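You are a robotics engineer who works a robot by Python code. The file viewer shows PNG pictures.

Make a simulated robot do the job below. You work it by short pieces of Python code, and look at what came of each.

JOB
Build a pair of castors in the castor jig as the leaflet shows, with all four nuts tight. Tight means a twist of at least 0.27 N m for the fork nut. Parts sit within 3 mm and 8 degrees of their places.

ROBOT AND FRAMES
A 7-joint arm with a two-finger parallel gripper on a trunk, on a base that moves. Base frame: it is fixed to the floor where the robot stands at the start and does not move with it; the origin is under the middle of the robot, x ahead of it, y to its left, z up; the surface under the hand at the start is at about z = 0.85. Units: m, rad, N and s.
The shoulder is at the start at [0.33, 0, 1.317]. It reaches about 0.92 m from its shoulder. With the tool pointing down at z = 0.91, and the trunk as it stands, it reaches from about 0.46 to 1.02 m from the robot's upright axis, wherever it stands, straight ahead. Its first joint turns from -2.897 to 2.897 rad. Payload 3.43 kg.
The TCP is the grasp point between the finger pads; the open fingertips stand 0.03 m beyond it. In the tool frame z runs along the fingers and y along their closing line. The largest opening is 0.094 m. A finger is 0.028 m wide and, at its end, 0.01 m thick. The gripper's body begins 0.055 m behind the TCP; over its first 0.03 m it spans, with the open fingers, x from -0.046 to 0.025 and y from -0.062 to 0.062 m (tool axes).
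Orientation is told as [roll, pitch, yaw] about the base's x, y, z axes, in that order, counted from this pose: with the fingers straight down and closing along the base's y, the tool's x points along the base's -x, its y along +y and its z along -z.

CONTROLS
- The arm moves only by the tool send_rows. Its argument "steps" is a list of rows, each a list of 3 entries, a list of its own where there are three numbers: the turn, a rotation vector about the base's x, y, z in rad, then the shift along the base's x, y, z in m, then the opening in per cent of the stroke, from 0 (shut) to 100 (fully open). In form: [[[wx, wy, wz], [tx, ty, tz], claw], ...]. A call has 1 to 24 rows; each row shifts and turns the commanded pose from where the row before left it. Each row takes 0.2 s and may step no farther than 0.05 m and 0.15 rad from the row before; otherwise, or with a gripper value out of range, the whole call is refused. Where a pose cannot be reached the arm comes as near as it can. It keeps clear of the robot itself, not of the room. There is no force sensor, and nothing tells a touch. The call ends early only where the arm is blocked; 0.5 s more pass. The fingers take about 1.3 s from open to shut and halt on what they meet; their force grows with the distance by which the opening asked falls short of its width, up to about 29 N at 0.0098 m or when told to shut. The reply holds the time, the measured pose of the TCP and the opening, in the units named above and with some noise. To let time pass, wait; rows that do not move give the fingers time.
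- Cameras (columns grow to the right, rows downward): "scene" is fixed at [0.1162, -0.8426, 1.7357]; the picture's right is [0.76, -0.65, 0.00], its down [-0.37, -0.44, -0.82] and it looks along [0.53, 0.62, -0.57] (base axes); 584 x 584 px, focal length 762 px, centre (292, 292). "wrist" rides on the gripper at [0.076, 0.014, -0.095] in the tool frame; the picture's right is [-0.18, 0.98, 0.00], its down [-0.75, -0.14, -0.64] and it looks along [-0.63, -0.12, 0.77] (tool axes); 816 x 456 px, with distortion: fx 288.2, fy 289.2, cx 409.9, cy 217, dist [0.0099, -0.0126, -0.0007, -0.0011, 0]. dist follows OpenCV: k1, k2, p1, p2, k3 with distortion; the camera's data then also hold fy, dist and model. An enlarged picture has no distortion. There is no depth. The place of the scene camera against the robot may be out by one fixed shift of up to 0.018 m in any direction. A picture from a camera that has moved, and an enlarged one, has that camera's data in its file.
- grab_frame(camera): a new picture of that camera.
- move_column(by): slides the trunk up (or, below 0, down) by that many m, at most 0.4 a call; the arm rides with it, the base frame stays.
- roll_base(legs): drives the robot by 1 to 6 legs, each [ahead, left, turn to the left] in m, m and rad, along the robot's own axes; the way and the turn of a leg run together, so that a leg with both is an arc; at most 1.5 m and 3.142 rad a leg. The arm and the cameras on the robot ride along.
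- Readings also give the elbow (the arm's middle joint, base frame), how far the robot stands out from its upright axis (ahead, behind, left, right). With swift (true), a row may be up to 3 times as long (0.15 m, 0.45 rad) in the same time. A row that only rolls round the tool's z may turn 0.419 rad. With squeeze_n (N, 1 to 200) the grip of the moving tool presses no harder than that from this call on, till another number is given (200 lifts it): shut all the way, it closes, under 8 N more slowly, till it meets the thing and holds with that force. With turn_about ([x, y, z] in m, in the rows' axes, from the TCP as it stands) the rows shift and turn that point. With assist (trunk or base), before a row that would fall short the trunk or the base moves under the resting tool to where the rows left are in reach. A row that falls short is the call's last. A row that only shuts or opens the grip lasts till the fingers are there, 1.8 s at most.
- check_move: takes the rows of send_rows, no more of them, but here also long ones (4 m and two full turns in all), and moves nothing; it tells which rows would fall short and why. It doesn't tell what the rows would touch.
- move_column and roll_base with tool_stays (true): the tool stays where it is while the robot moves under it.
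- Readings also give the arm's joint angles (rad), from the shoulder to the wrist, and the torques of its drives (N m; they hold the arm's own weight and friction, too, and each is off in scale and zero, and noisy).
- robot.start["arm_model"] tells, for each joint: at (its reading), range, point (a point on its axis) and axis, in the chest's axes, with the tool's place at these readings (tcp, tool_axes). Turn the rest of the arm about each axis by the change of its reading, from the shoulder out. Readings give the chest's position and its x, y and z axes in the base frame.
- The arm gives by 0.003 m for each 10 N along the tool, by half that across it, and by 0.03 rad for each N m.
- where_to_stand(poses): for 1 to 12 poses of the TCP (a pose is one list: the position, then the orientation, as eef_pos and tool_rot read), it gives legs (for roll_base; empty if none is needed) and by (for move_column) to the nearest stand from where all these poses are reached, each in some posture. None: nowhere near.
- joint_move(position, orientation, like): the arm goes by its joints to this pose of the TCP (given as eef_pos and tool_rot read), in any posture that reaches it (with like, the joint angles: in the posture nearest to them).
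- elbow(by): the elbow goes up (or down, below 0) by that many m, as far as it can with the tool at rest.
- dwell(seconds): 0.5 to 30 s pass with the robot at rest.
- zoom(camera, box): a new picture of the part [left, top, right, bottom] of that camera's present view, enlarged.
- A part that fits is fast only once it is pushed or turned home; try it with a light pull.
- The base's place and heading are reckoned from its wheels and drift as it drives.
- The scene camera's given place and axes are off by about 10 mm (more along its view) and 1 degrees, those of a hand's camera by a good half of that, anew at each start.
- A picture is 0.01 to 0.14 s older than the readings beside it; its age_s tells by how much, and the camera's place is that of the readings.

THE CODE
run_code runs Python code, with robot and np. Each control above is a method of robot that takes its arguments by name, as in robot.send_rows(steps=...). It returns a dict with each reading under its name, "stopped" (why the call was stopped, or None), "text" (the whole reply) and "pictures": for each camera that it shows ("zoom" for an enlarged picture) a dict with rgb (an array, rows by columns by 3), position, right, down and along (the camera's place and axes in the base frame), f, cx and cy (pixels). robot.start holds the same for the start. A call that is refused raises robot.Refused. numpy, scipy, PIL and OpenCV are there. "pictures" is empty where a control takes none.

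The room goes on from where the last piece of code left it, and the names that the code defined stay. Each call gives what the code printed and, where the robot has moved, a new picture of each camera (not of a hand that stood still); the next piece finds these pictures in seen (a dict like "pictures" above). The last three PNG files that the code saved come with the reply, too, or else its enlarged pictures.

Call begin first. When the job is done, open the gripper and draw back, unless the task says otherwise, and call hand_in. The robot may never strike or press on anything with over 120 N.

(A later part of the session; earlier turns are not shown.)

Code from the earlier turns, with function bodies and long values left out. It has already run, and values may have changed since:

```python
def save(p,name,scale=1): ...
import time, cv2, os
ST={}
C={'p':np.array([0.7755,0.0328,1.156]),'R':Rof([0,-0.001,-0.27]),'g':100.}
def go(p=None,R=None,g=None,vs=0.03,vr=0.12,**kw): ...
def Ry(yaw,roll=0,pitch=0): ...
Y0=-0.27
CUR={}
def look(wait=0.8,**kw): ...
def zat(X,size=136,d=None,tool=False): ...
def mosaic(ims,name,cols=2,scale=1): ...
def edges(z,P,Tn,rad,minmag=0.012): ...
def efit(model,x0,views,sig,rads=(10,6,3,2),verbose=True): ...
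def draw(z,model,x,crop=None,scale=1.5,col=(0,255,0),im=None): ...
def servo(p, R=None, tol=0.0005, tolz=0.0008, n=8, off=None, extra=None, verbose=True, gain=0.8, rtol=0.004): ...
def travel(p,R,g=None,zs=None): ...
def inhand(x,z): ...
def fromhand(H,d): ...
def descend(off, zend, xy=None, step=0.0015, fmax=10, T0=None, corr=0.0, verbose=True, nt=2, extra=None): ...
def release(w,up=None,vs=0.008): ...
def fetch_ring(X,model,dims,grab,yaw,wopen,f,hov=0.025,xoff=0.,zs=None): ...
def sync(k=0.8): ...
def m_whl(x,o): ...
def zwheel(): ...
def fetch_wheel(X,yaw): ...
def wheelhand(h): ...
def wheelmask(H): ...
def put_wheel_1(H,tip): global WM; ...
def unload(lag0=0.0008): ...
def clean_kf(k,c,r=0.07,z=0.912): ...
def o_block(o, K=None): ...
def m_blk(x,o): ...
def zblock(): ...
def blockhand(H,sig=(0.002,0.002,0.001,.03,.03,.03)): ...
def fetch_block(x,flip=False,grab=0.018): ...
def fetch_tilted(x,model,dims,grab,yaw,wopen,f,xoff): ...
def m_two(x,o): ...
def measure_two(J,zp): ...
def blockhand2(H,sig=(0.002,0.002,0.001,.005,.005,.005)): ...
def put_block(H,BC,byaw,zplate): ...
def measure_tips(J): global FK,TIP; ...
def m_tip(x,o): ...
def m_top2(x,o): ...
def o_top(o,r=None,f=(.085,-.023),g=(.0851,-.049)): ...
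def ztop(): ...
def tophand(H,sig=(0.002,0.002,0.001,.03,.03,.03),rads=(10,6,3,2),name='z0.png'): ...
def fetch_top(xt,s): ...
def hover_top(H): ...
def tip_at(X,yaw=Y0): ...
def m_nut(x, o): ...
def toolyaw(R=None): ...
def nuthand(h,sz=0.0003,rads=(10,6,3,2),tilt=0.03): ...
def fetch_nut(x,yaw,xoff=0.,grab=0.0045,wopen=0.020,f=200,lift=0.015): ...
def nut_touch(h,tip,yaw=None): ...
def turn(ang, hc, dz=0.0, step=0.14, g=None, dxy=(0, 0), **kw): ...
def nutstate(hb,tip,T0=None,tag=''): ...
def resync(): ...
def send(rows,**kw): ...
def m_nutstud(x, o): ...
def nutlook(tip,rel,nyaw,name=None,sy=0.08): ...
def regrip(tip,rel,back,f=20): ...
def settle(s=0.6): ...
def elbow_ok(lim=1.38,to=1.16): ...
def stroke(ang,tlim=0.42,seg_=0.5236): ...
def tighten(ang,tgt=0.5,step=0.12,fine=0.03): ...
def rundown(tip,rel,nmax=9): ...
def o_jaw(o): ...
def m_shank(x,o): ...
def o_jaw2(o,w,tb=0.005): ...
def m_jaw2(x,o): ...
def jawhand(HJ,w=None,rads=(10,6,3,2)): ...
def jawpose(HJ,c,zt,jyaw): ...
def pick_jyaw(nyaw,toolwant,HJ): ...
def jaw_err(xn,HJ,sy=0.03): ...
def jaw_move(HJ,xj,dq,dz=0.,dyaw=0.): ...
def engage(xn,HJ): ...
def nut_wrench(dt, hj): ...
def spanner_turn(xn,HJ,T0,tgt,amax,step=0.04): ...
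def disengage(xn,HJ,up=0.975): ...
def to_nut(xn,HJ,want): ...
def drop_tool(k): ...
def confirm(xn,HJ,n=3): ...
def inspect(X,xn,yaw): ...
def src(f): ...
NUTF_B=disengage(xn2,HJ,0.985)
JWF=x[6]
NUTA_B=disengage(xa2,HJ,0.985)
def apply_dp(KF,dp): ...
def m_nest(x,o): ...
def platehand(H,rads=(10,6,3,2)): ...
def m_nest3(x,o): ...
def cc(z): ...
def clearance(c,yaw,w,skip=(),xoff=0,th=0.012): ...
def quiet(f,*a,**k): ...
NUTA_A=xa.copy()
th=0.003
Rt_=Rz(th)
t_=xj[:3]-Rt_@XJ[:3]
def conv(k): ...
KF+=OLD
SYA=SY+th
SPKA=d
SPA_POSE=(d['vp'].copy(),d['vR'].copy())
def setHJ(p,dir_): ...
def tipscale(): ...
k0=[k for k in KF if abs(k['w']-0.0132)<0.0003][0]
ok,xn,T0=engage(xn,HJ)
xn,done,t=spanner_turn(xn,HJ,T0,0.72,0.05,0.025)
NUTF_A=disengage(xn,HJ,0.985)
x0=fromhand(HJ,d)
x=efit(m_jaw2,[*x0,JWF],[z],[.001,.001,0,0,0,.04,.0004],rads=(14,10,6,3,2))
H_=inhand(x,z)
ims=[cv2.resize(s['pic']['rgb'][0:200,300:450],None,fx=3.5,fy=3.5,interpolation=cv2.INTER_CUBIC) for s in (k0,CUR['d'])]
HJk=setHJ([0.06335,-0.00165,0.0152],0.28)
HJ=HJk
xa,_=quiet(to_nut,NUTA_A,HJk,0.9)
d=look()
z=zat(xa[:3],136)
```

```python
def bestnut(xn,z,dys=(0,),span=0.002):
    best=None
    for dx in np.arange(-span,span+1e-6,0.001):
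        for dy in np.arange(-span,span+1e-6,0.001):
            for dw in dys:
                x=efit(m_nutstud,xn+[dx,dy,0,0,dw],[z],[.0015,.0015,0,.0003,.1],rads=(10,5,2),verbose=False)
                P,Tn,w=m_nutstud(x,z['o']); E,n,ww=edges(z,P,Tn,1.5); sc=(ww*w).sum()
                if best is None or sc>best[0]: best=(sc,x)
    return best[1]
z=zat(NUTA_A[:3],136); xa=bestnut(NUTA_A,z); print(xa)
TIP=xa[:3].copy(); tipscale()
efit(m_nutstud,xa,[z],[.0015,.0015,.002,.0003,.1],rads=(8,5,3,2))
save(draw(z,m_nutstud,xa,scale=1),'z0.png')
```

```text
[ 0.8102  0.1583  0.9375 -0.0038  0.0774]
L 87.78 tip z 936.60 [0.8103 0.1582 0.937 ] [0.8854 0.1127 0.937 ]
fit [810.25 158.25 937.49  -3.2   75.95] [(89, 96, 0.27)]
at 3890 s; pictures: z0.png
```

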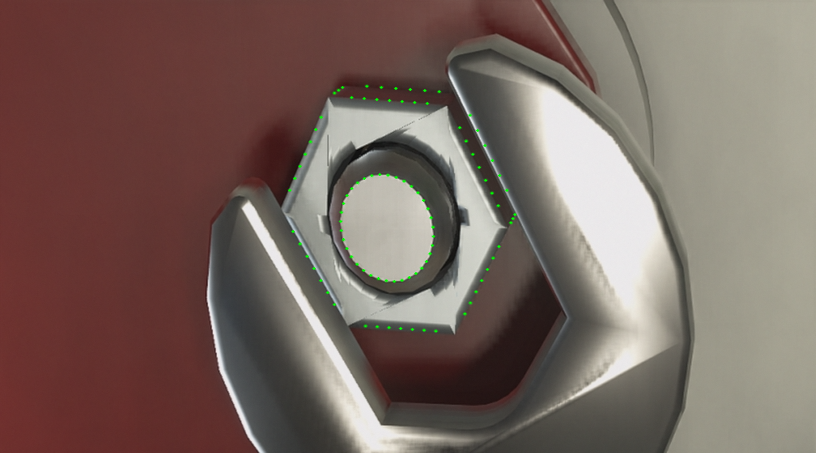

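```python
xa=np.array([0.81025,0.15825,0.9369,-0.0032,0.076])
ok,xa,T0=engage(xa,HJ); print(ok)
if ok:
    xa,done,t=spanner_turn(xa,HJ,T0,0.56,0.42,0.03); print(toolyaw(),ST['q'])
```

```text
pre [15.99  0.23] dyaw 0.008 dz 2.37
 pre [14.83  0.35] dyaw 0.010 dz 0.60
 pre [15.05  0.51] dyaw 0.002 dz -0.01
 pre [14.89 -0.61] dyaw -0.001 dz -0.56
 pre [14.52  0.31] dyaw -0.001 dz 0.39
 pre [14.62  0.15] dyaw 0.002 dz -0.21
 in [14.3  -0.26] dyaw 0.009 dz 0.20 F [-1.6  0.2 -0.3]
 in [12.76 -0.08] dyaw 0.013 dz 0.10 F [-0.4 -0.4 -0.1]
 in [12.57 -0.11] dyaw 0.010 dz -0.09 F [ 0.3 -1.1  0. ]
 in [10.75  0.2 ] dyaw 0.017 dz 0.33 F [ 0.1 -0.3 -0.5]
 in [ 8.68 -0.1 ] dyaw 0.019 dz 0.07 F [-0.6 -0.9 -0.8]
 in [ 7.01 -0.01] dyaw 0.012 dz -0.05 F [-0.2  0.9  0.1]
 in [ 5.9  -0.12] dyaw 0.012 dz 0.38 F [-0.6 -0.6 -0.6]
 in [ 4.1  -0.12] dyaw 0.014 dz 0.20 F [-0.4 -1.2 -0.3]
 in [ 2.51 -0.1 ] dyaw 0.017 dz -0.52 F [-0.5  0.  -0.1]
 in [ 1.65 -0.06] dyaw 0.019 dz -0.19 F [-0.5  0.9 -0.9]
 in [ 0.75 -0.1 ] dyaw 0.025 dz -0.62 F [-1.9 -0.5  1.1]
True
 0.03 nut turned 0.012 T 0.03 t7 0.00 F [-2.1  0.1 -0.5] q [0.8 0. ] w 0.0132
 0.06 nut turned 0.033 T 0.16 t7 0.08 F [-3.  -0.5 -0. ] q [0.8 0.1] w 0.0132
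 0.09 nut turned 0.052 T 0.15 t7 0.06 F [-2.8 -0.7 -1.2] q [0.9 0.2] w 0.0132
 0.12 nut turned 0.081 T 0.27 t7 0.17 F [-2.5 -1.  -1.1] q [0.9 0.2] w 0.0132
 0.15 nut turned 0.120 T 0.32 t7 0.15 F [-3.9 -1.8 -2.1] q [0.9 0.3] w 0.0132
 0.18 nut turned 0.141 T 0.32 t7 0.19 F [-3.2 -1.2 -0. ] q [0.9 0.4] w 0.0132
 0.21 nut turned 0.165 T 0.34 t7 0.15 F [-2.6 -2.3 -1. ] q [0.9 0.4] w 0.0132
 0.24 nut turned 0.193 T 0.37 t7 0.20 F [-1.7 -2.2 -1.4] q [0.9 0.4] w 0.0132
 0.27 nut turned 0.219 T 0.42 t7 0.14 F [-2.5 -3.9 -1.2] q [0.9 0.5] w 0.0132
 0.30 nut turned 0.248 T 0.47 t7 0.16 F [-3.6 -4.   0.8] q [1.  0.4] w 0.0132
 0.33 nut turned 0.275 T 0.53 t7 0.18 F [-3.8 -4.8 -0.2] q [1.  0.4] w 0.0132
 0.36 nut turned 0.314 T 0.49 t7 0.05 F [-2.8 -6.4 -0.2] q [1.  0.4] w 0.0132
 0.39 nut turned 0.347 T 0.51 t7 0.15 F [-3.9 -5.   0.9] q [1.  0.5] w 0.0132
 0.42 nut turned 0.378 T 0.52 t7 0.14 F [-3.1 -5.5  0.5] q [1.  0.5] w 0.0132
0.43552517181480144 [-1.04   1.178  1.752  2.009 -1.14  -1.588 -1.698]
at 3986 s; pictures: scene, wrist, z1.png
```

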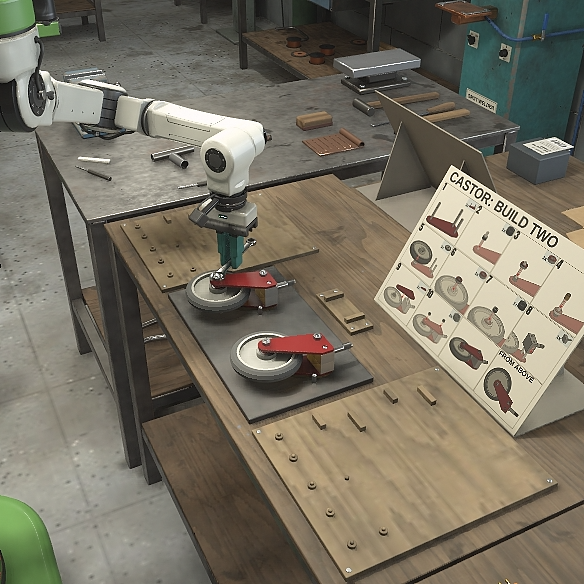

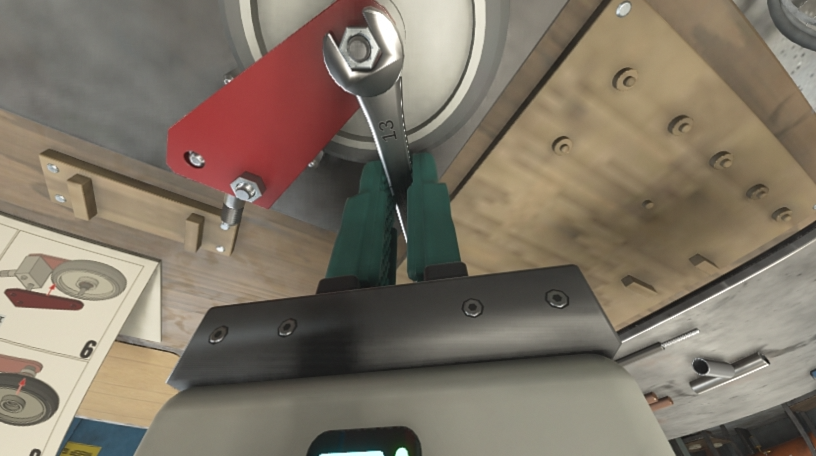

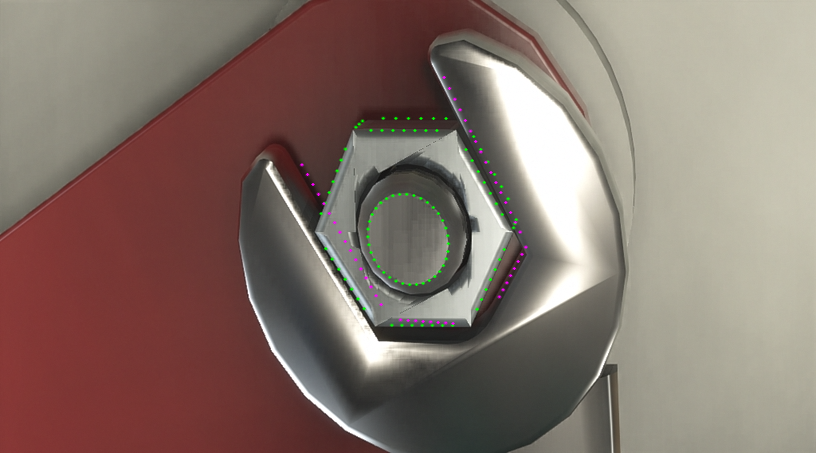

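```python
xa,done,t=spanner_turn(xa,HJ,T0,0.62,0.14,0.03); print(toolyaw(),ST['q'])
confirm(xa,HJ)
NUTA_A=disengage(xa,HJ,0.985); print(NUTA_A)
```

```text
0.03 nut turned 0.034 T 0.62 t7 0.26 F [-2.7 -5.1 -0.1] q [1.  0.7] w 0.0133
 0.06 nut turned 0.058 T 1.05 t7 0.53 F [-3.1 -7.6 -0.6] q [1.1 1.4] w 0.0134
0.3755251718148015 [-1.03   1.185  1.754  2.007 -1.141 -1.583 -1.655]
  backed 0.03 loaded minus now: T 0.33 t7 0.30 F [0.1 0.6 0.2]
  backed 0.06 loaded minus now: T 0.79 t7 0.49 F [-2.1  4.2 -0.8]
  backed 0.09 loaded minus now: T 0.98 t7 0.55 F [-1.9  6.6  1.4]
[ 0.8095  0.1568  0.9369 -0.0032 -0.268 ]
at 4024 s; pictures: scene, wrist, z1.png
```

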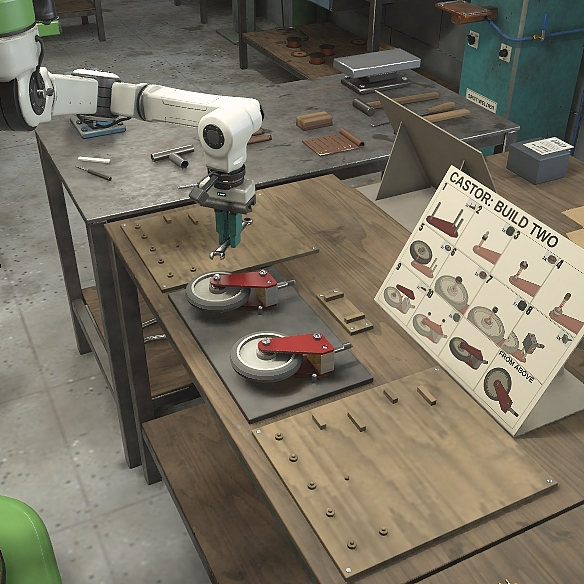

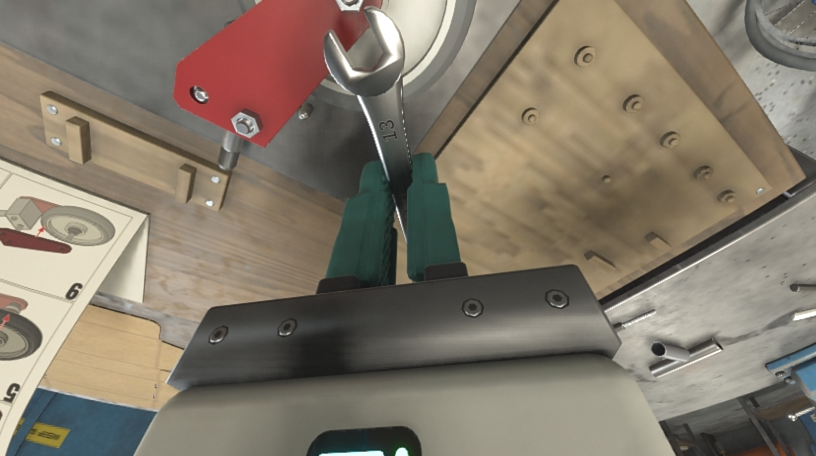

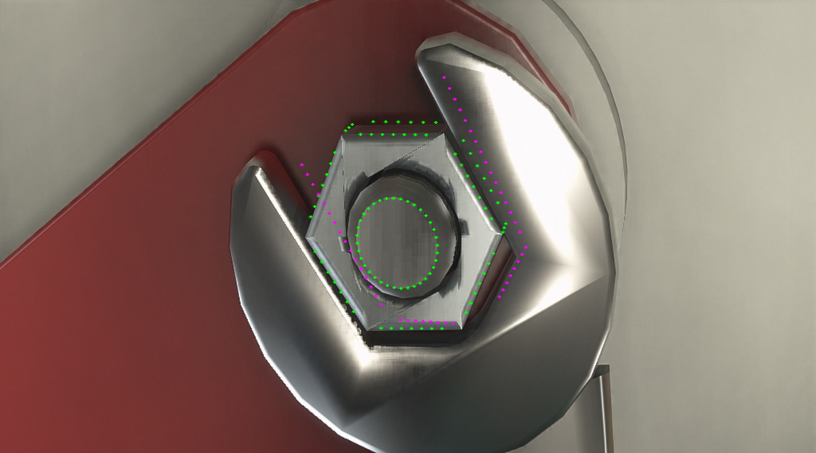

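```python
elbow_ok()
P_=SPA_POSE[0]
travel(P_,Ry(SYA),zs=0.995)
go([P_[0],P_[1],0.92],vs=0.01); d=look(); HJ2,x,z=jawhand(HJ,JWF); sync(1.0)
go([P_[0],P_[1],0.903],vs=0.004)
e=servo([P_[0],P_[1],0.902],Ry(SYA),tol=0.0008,tolz=0.0015,n=3)
ok,T0=descend(np.zeros(3),P_[2],P_[:2],step=0.0012,fmax=4,corr=0.3)
print(ok)
save(np.vstack([SPKA['pic']['rgb'][:300],CUR['d']['pic']['rgb'][:300]]),'z1.png')
```

```text
loc n 261 med 1.04 v-cmd [-0.48 -0.9  -0.05] [ 5.7  1.1 -3.2] sd [0.08 0.05 0.05]
fit [  970.44   -80.75   904.42     3.67     5.34 -1560.69     6.66] [(48, 48, 0.47)]
 jaw in hand [63.3  -1.64 15.2 ] dir 0.273
 servo 0 [-0.62  0.23 -0.21] [ 4.  -2.3 -3. ] n 292 sd 0.05
  at [ -0.43   0.21 901.15] lag -0.65 F [-2.   1.1 -0.8] w 0.0132
  at [ -0.28   0.13 899.53] lag -1.07 F [-1.2  0.9  0.5] w 0.0132
  at [ -0.49   0.68 898.22] lag -1.18 F [-0.6  1.4 -0.7] w 0.0132
  at [ -0.25   0.72 897.25] lag -0.95 F [ 0.8 -1.1 -0.7] w 0.0132
  at [  0.18   0.68 895.87] lag -1.13 F [ 0.9 -0.4 -0.6] w 0.0132
  at [ -0.15  -0.19 895.16] lag -0.64 F [-0.6 -0.7  1.2] w 0.0132
  at [ -0.11  -0.16 895.16] lag 0.19 F [-0.7  0.3  2.2] w 0.0132
  at [  0.04  -0.2  894.25] lag 0.11 F [-1.8  2.   3.3] w 0.0132
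True
at 4046 s; pictures: scene, wrist, z1.png
```

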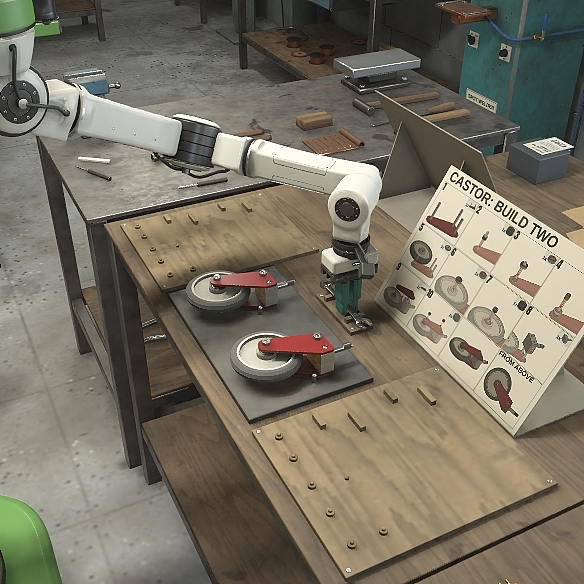

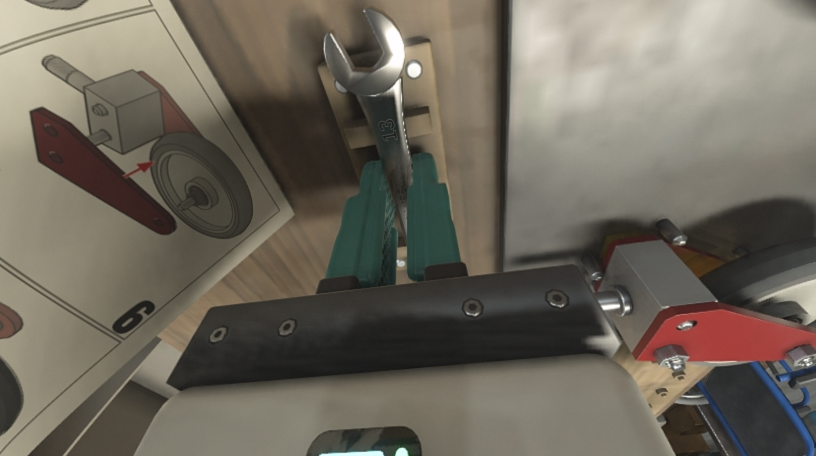

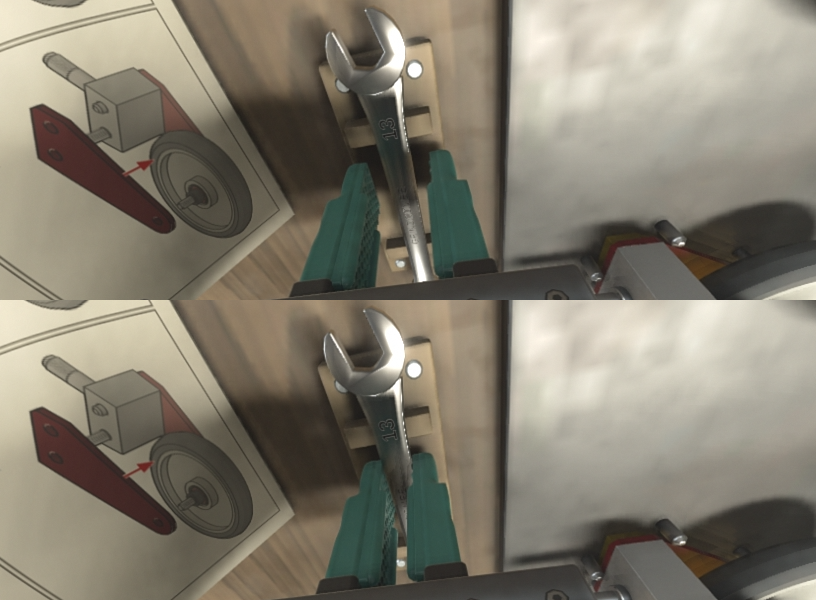

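```python
release(0.03); d=look(); a=d['pic']['rgb'].copy()
go([C['p'][0],C['p'][1],0.995],vs=0.008)
go([0.92,0.05,0.995],Ry(0.3),100)
NB={'A axle':NUTA_A,'A fork':NUTF_A}
for nm,x in (('B axle',NUTA_B),('B fork',NUTF_B)):
    y=x.copy(); y[:3]=Rt_@x[:3]+t_; y[4]+=th; NB[nm]=y
NB['A fork'][:3]=[0.8854,0.1127,0.937]; NB['A fork'][3]=-0.0042; NB['B fork'][3]=-0.0042
ims=[]; RES_N={}
for nm in ('A fork','A axle','B axle','B fork'):
    x=NB[nm]; elbow_ok(); R=Ry(Y0)
    go(np.array([x[0],x[1],0.985])+R@[-0.03,0.0,0]*[1,1,0],R); d=look(verbose=False)
    if d['n']<40 or nm[0]=='B': d['vp']=0.5*(d['cp']+d['rp']); d['vR']=d['rR']
    z=zat(x[:3],136); y=bestnut(x,z,span=0.003); y=efit(m_nutstud,y,[z],[.001,.001,.001,.0005,.1],rads=(6,3,2)); RES_N[nm]=y
    print(nm,'top-tip %.2f'%(y[3]*1e3),'yaw mod 60deg %.3f'%((y[4]+0.268+0.5236)%1.0472-0.5236))
    ims.append(draw(z,m_nutstud,y,scale=1.3,crop=420))
mosaic(ims,'z0.png',4)
save(np.vstack([SPKA['pic']['rgb'][:300],a[:300]]),'z1.png')
```

```text
loc n 297 med 0.98 v-cmd [-0.6   0.63 -1.29] [ 1.6 -8.5 -2.4] sd [0.04 0.02 0.03]
fit [ 885.87  112.87  937.05   -4.05 -712.11] [(88, 96, 0.1)]
A fork top-tip -4.05 yaw mod 60deg -0.444
fit [ 809.63  157.27  937.15   -3.22 -258.64] [(99, 102, 0.23)]
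A axle top-tip -3.22 yaw mod 60deg 0.009
fit [ 754.67  -56.14  937.52   -3.31 -262.43] [(102, 102, 0.16)]
B axle top-tip -3.31 yaw mod 60deg 0.006
fit [  830.2   -100.89   937.75    -4.04 -2780.03] [(96, 96, 0.14)]
B fork top-tip -4.04 yaw mod 60deg -0.418
at 4062 s; pictures: scene, wrist, z0.png, z1.png
```

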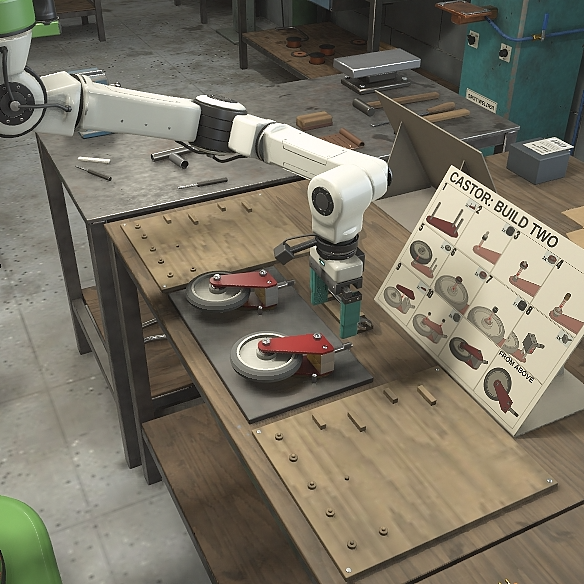

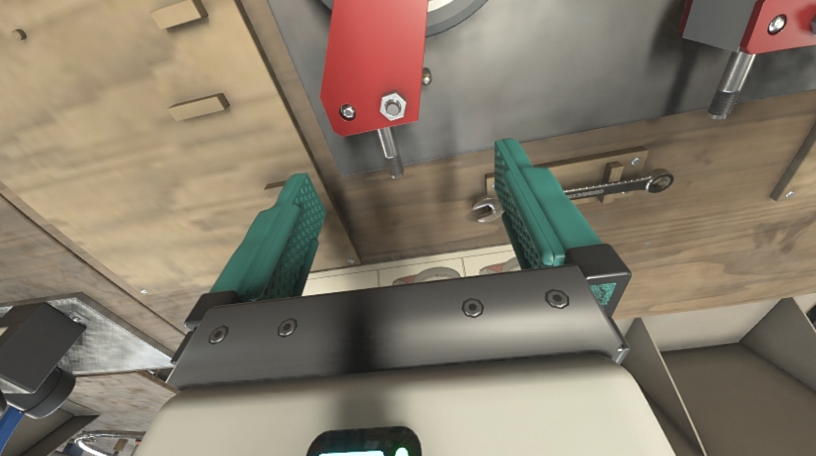

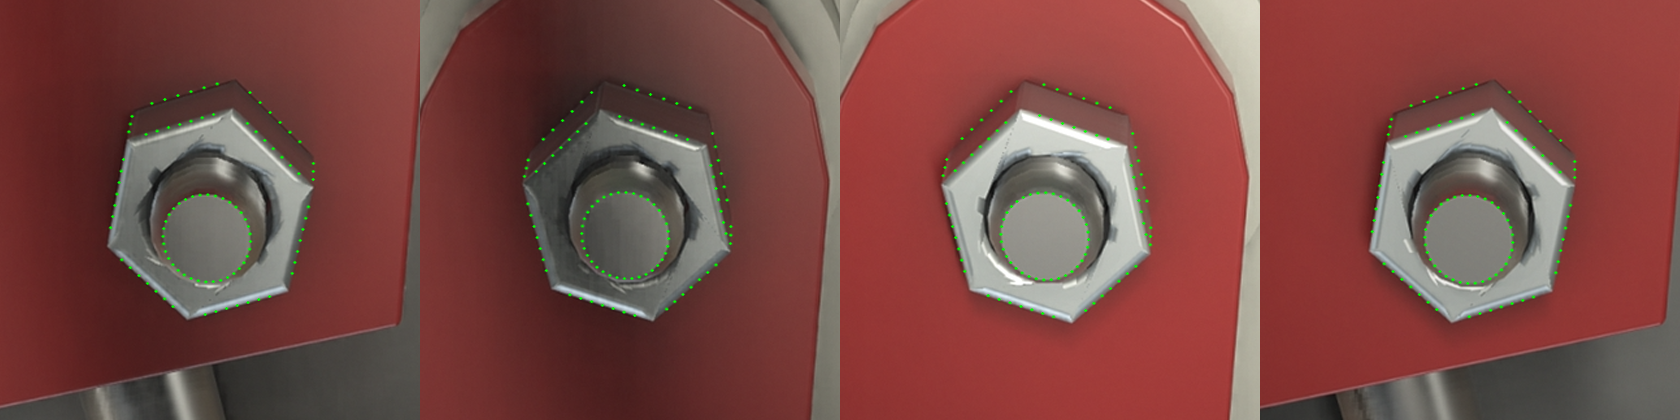

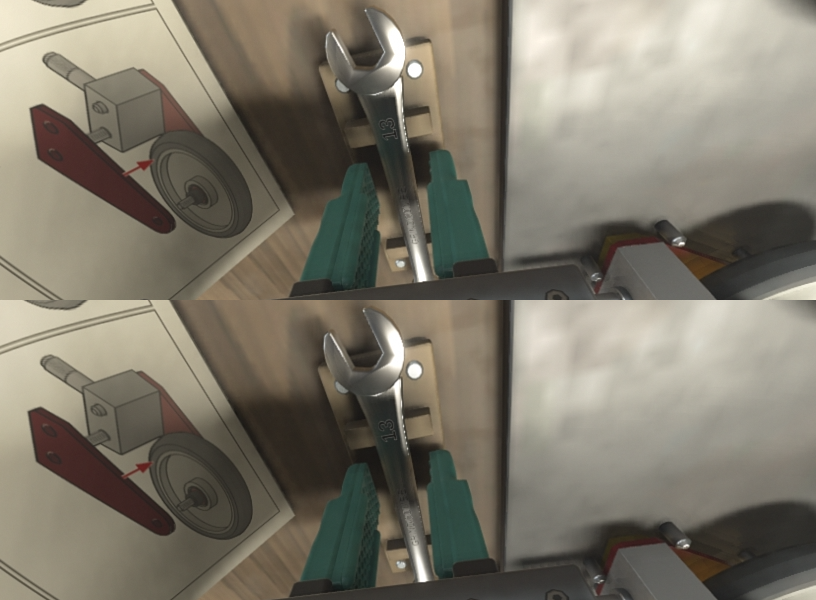

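```python
ims=[]
elbow_ok(); go([0.82,0.03,0.985],Ry(Y0),100); go([0.82,0.03,0.965],vs=0.01); d=look(verbose=False)
for X in (np.array([0.845,0.135,0.9]),np.array([0.79,-0.078,0.9])): ims.append(zat(X,330)['rgb'])
go([0.82,0.03,1.0],vs=0.01); elbow_ok()
go([0.78,0.22,1.14],Ry(Y0)); settle(1.0)
for box in ([175,245,305,325],[222,318,362,398]):
    ims.append(robot.zoom(camera='scene',box=box)['pictures']['zoom']['rgb'])
mosaic(ims,'z0.png')
save(robot.zoom(camera='scene',box=[370,160,584,440])['pictures']['zoom']['rgb'],'z1.png',1.6)
```

```text
at 4069 s; pictures: scene, wrist, z0.png, z1.png
```

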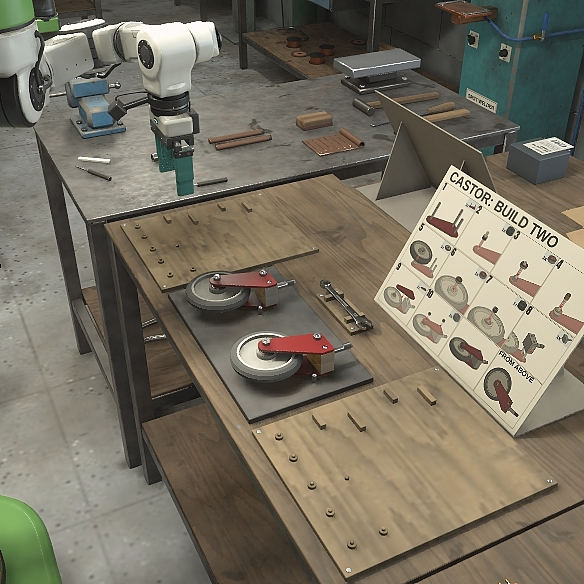

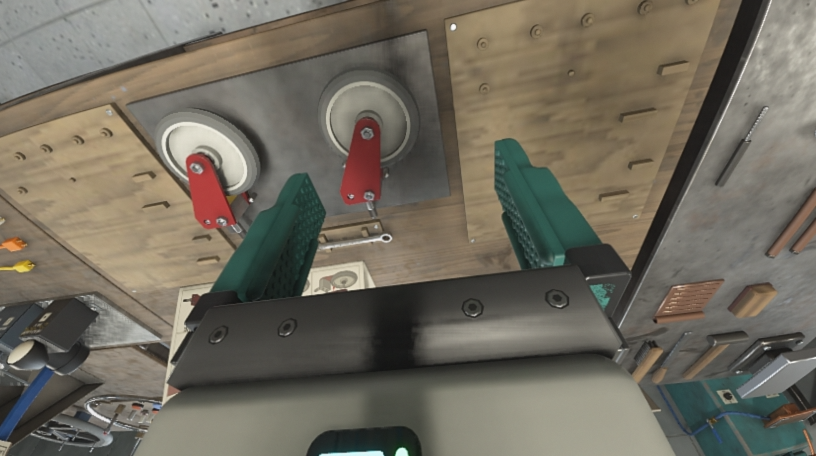

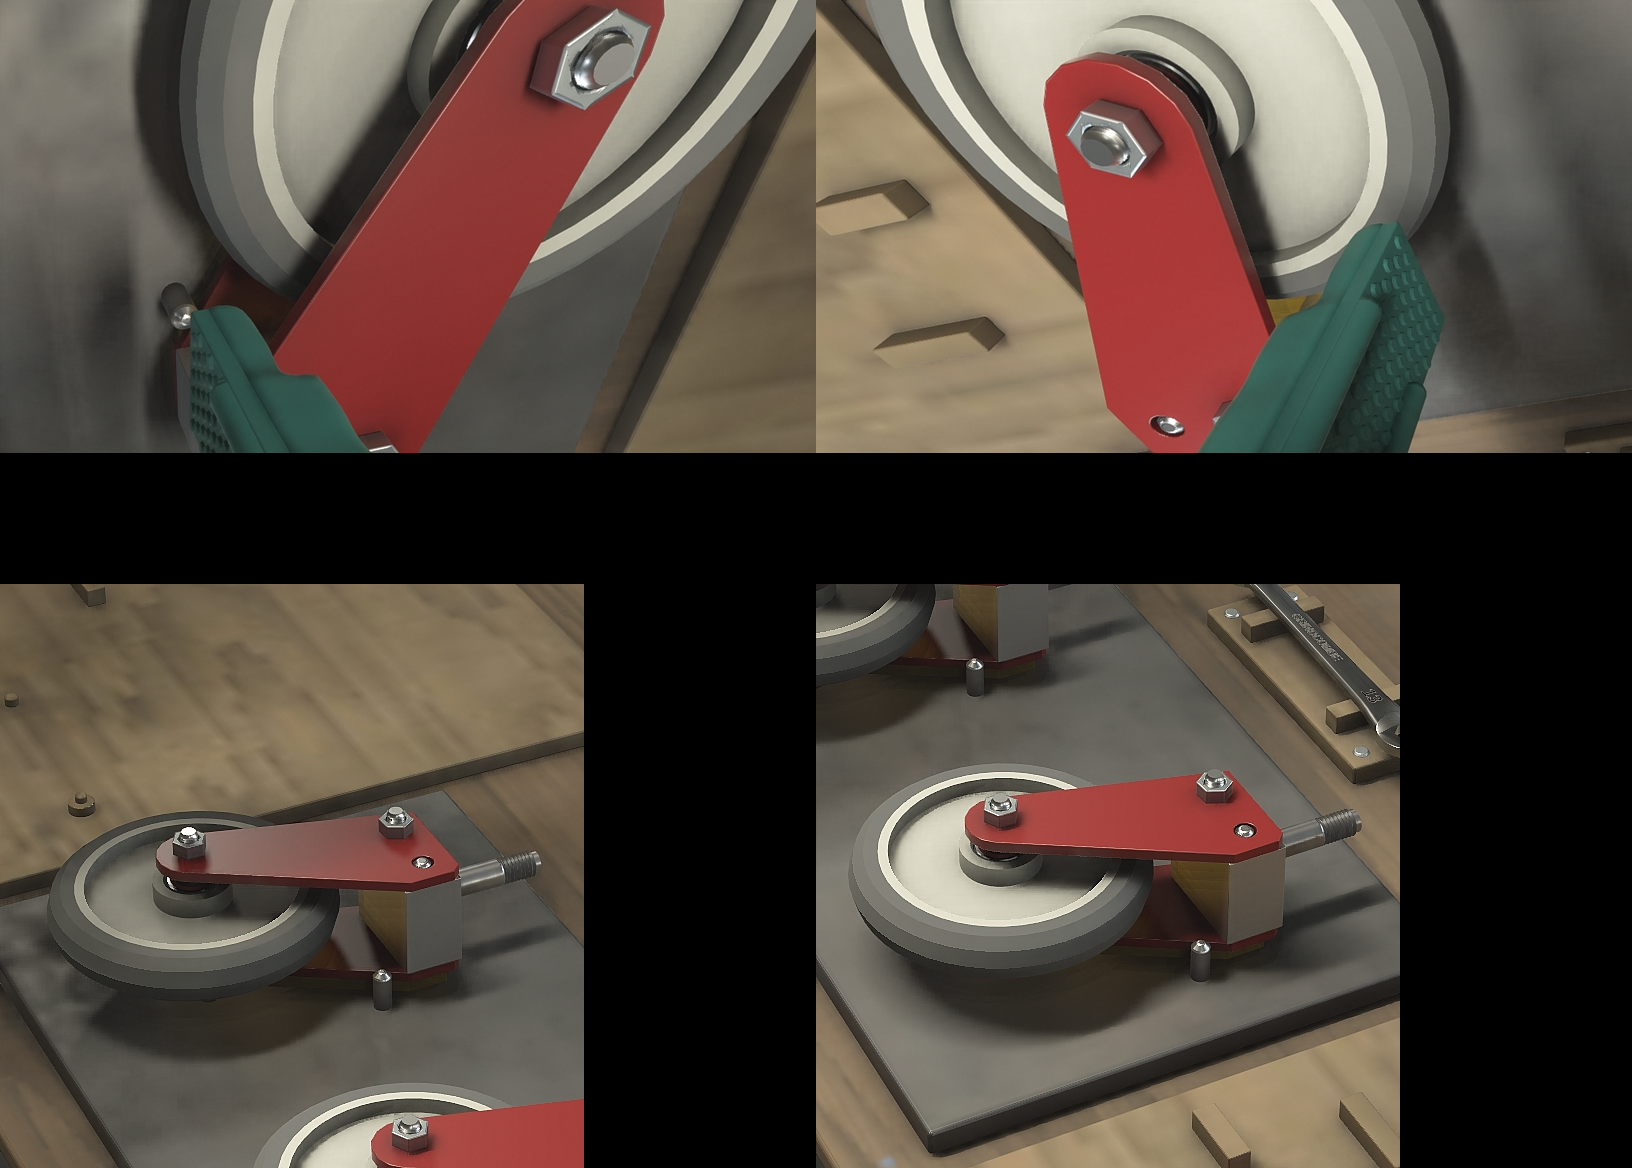

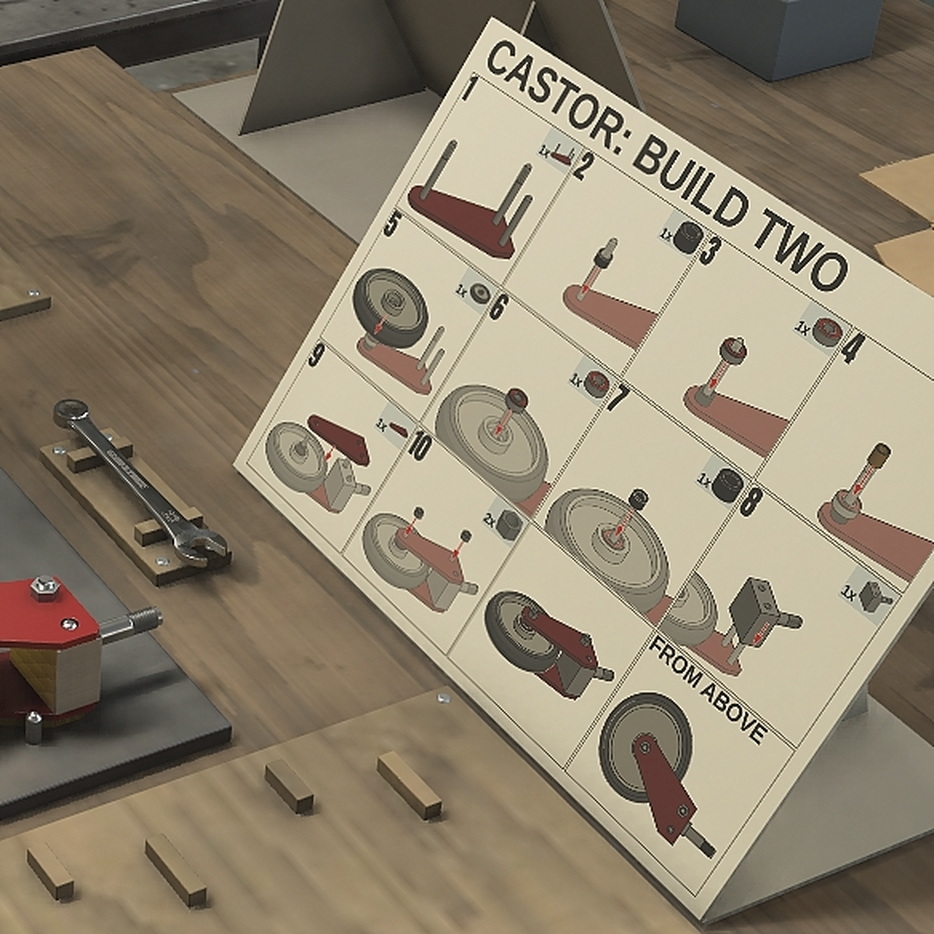

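Request:
hand_in()

```text
Handed in.
```

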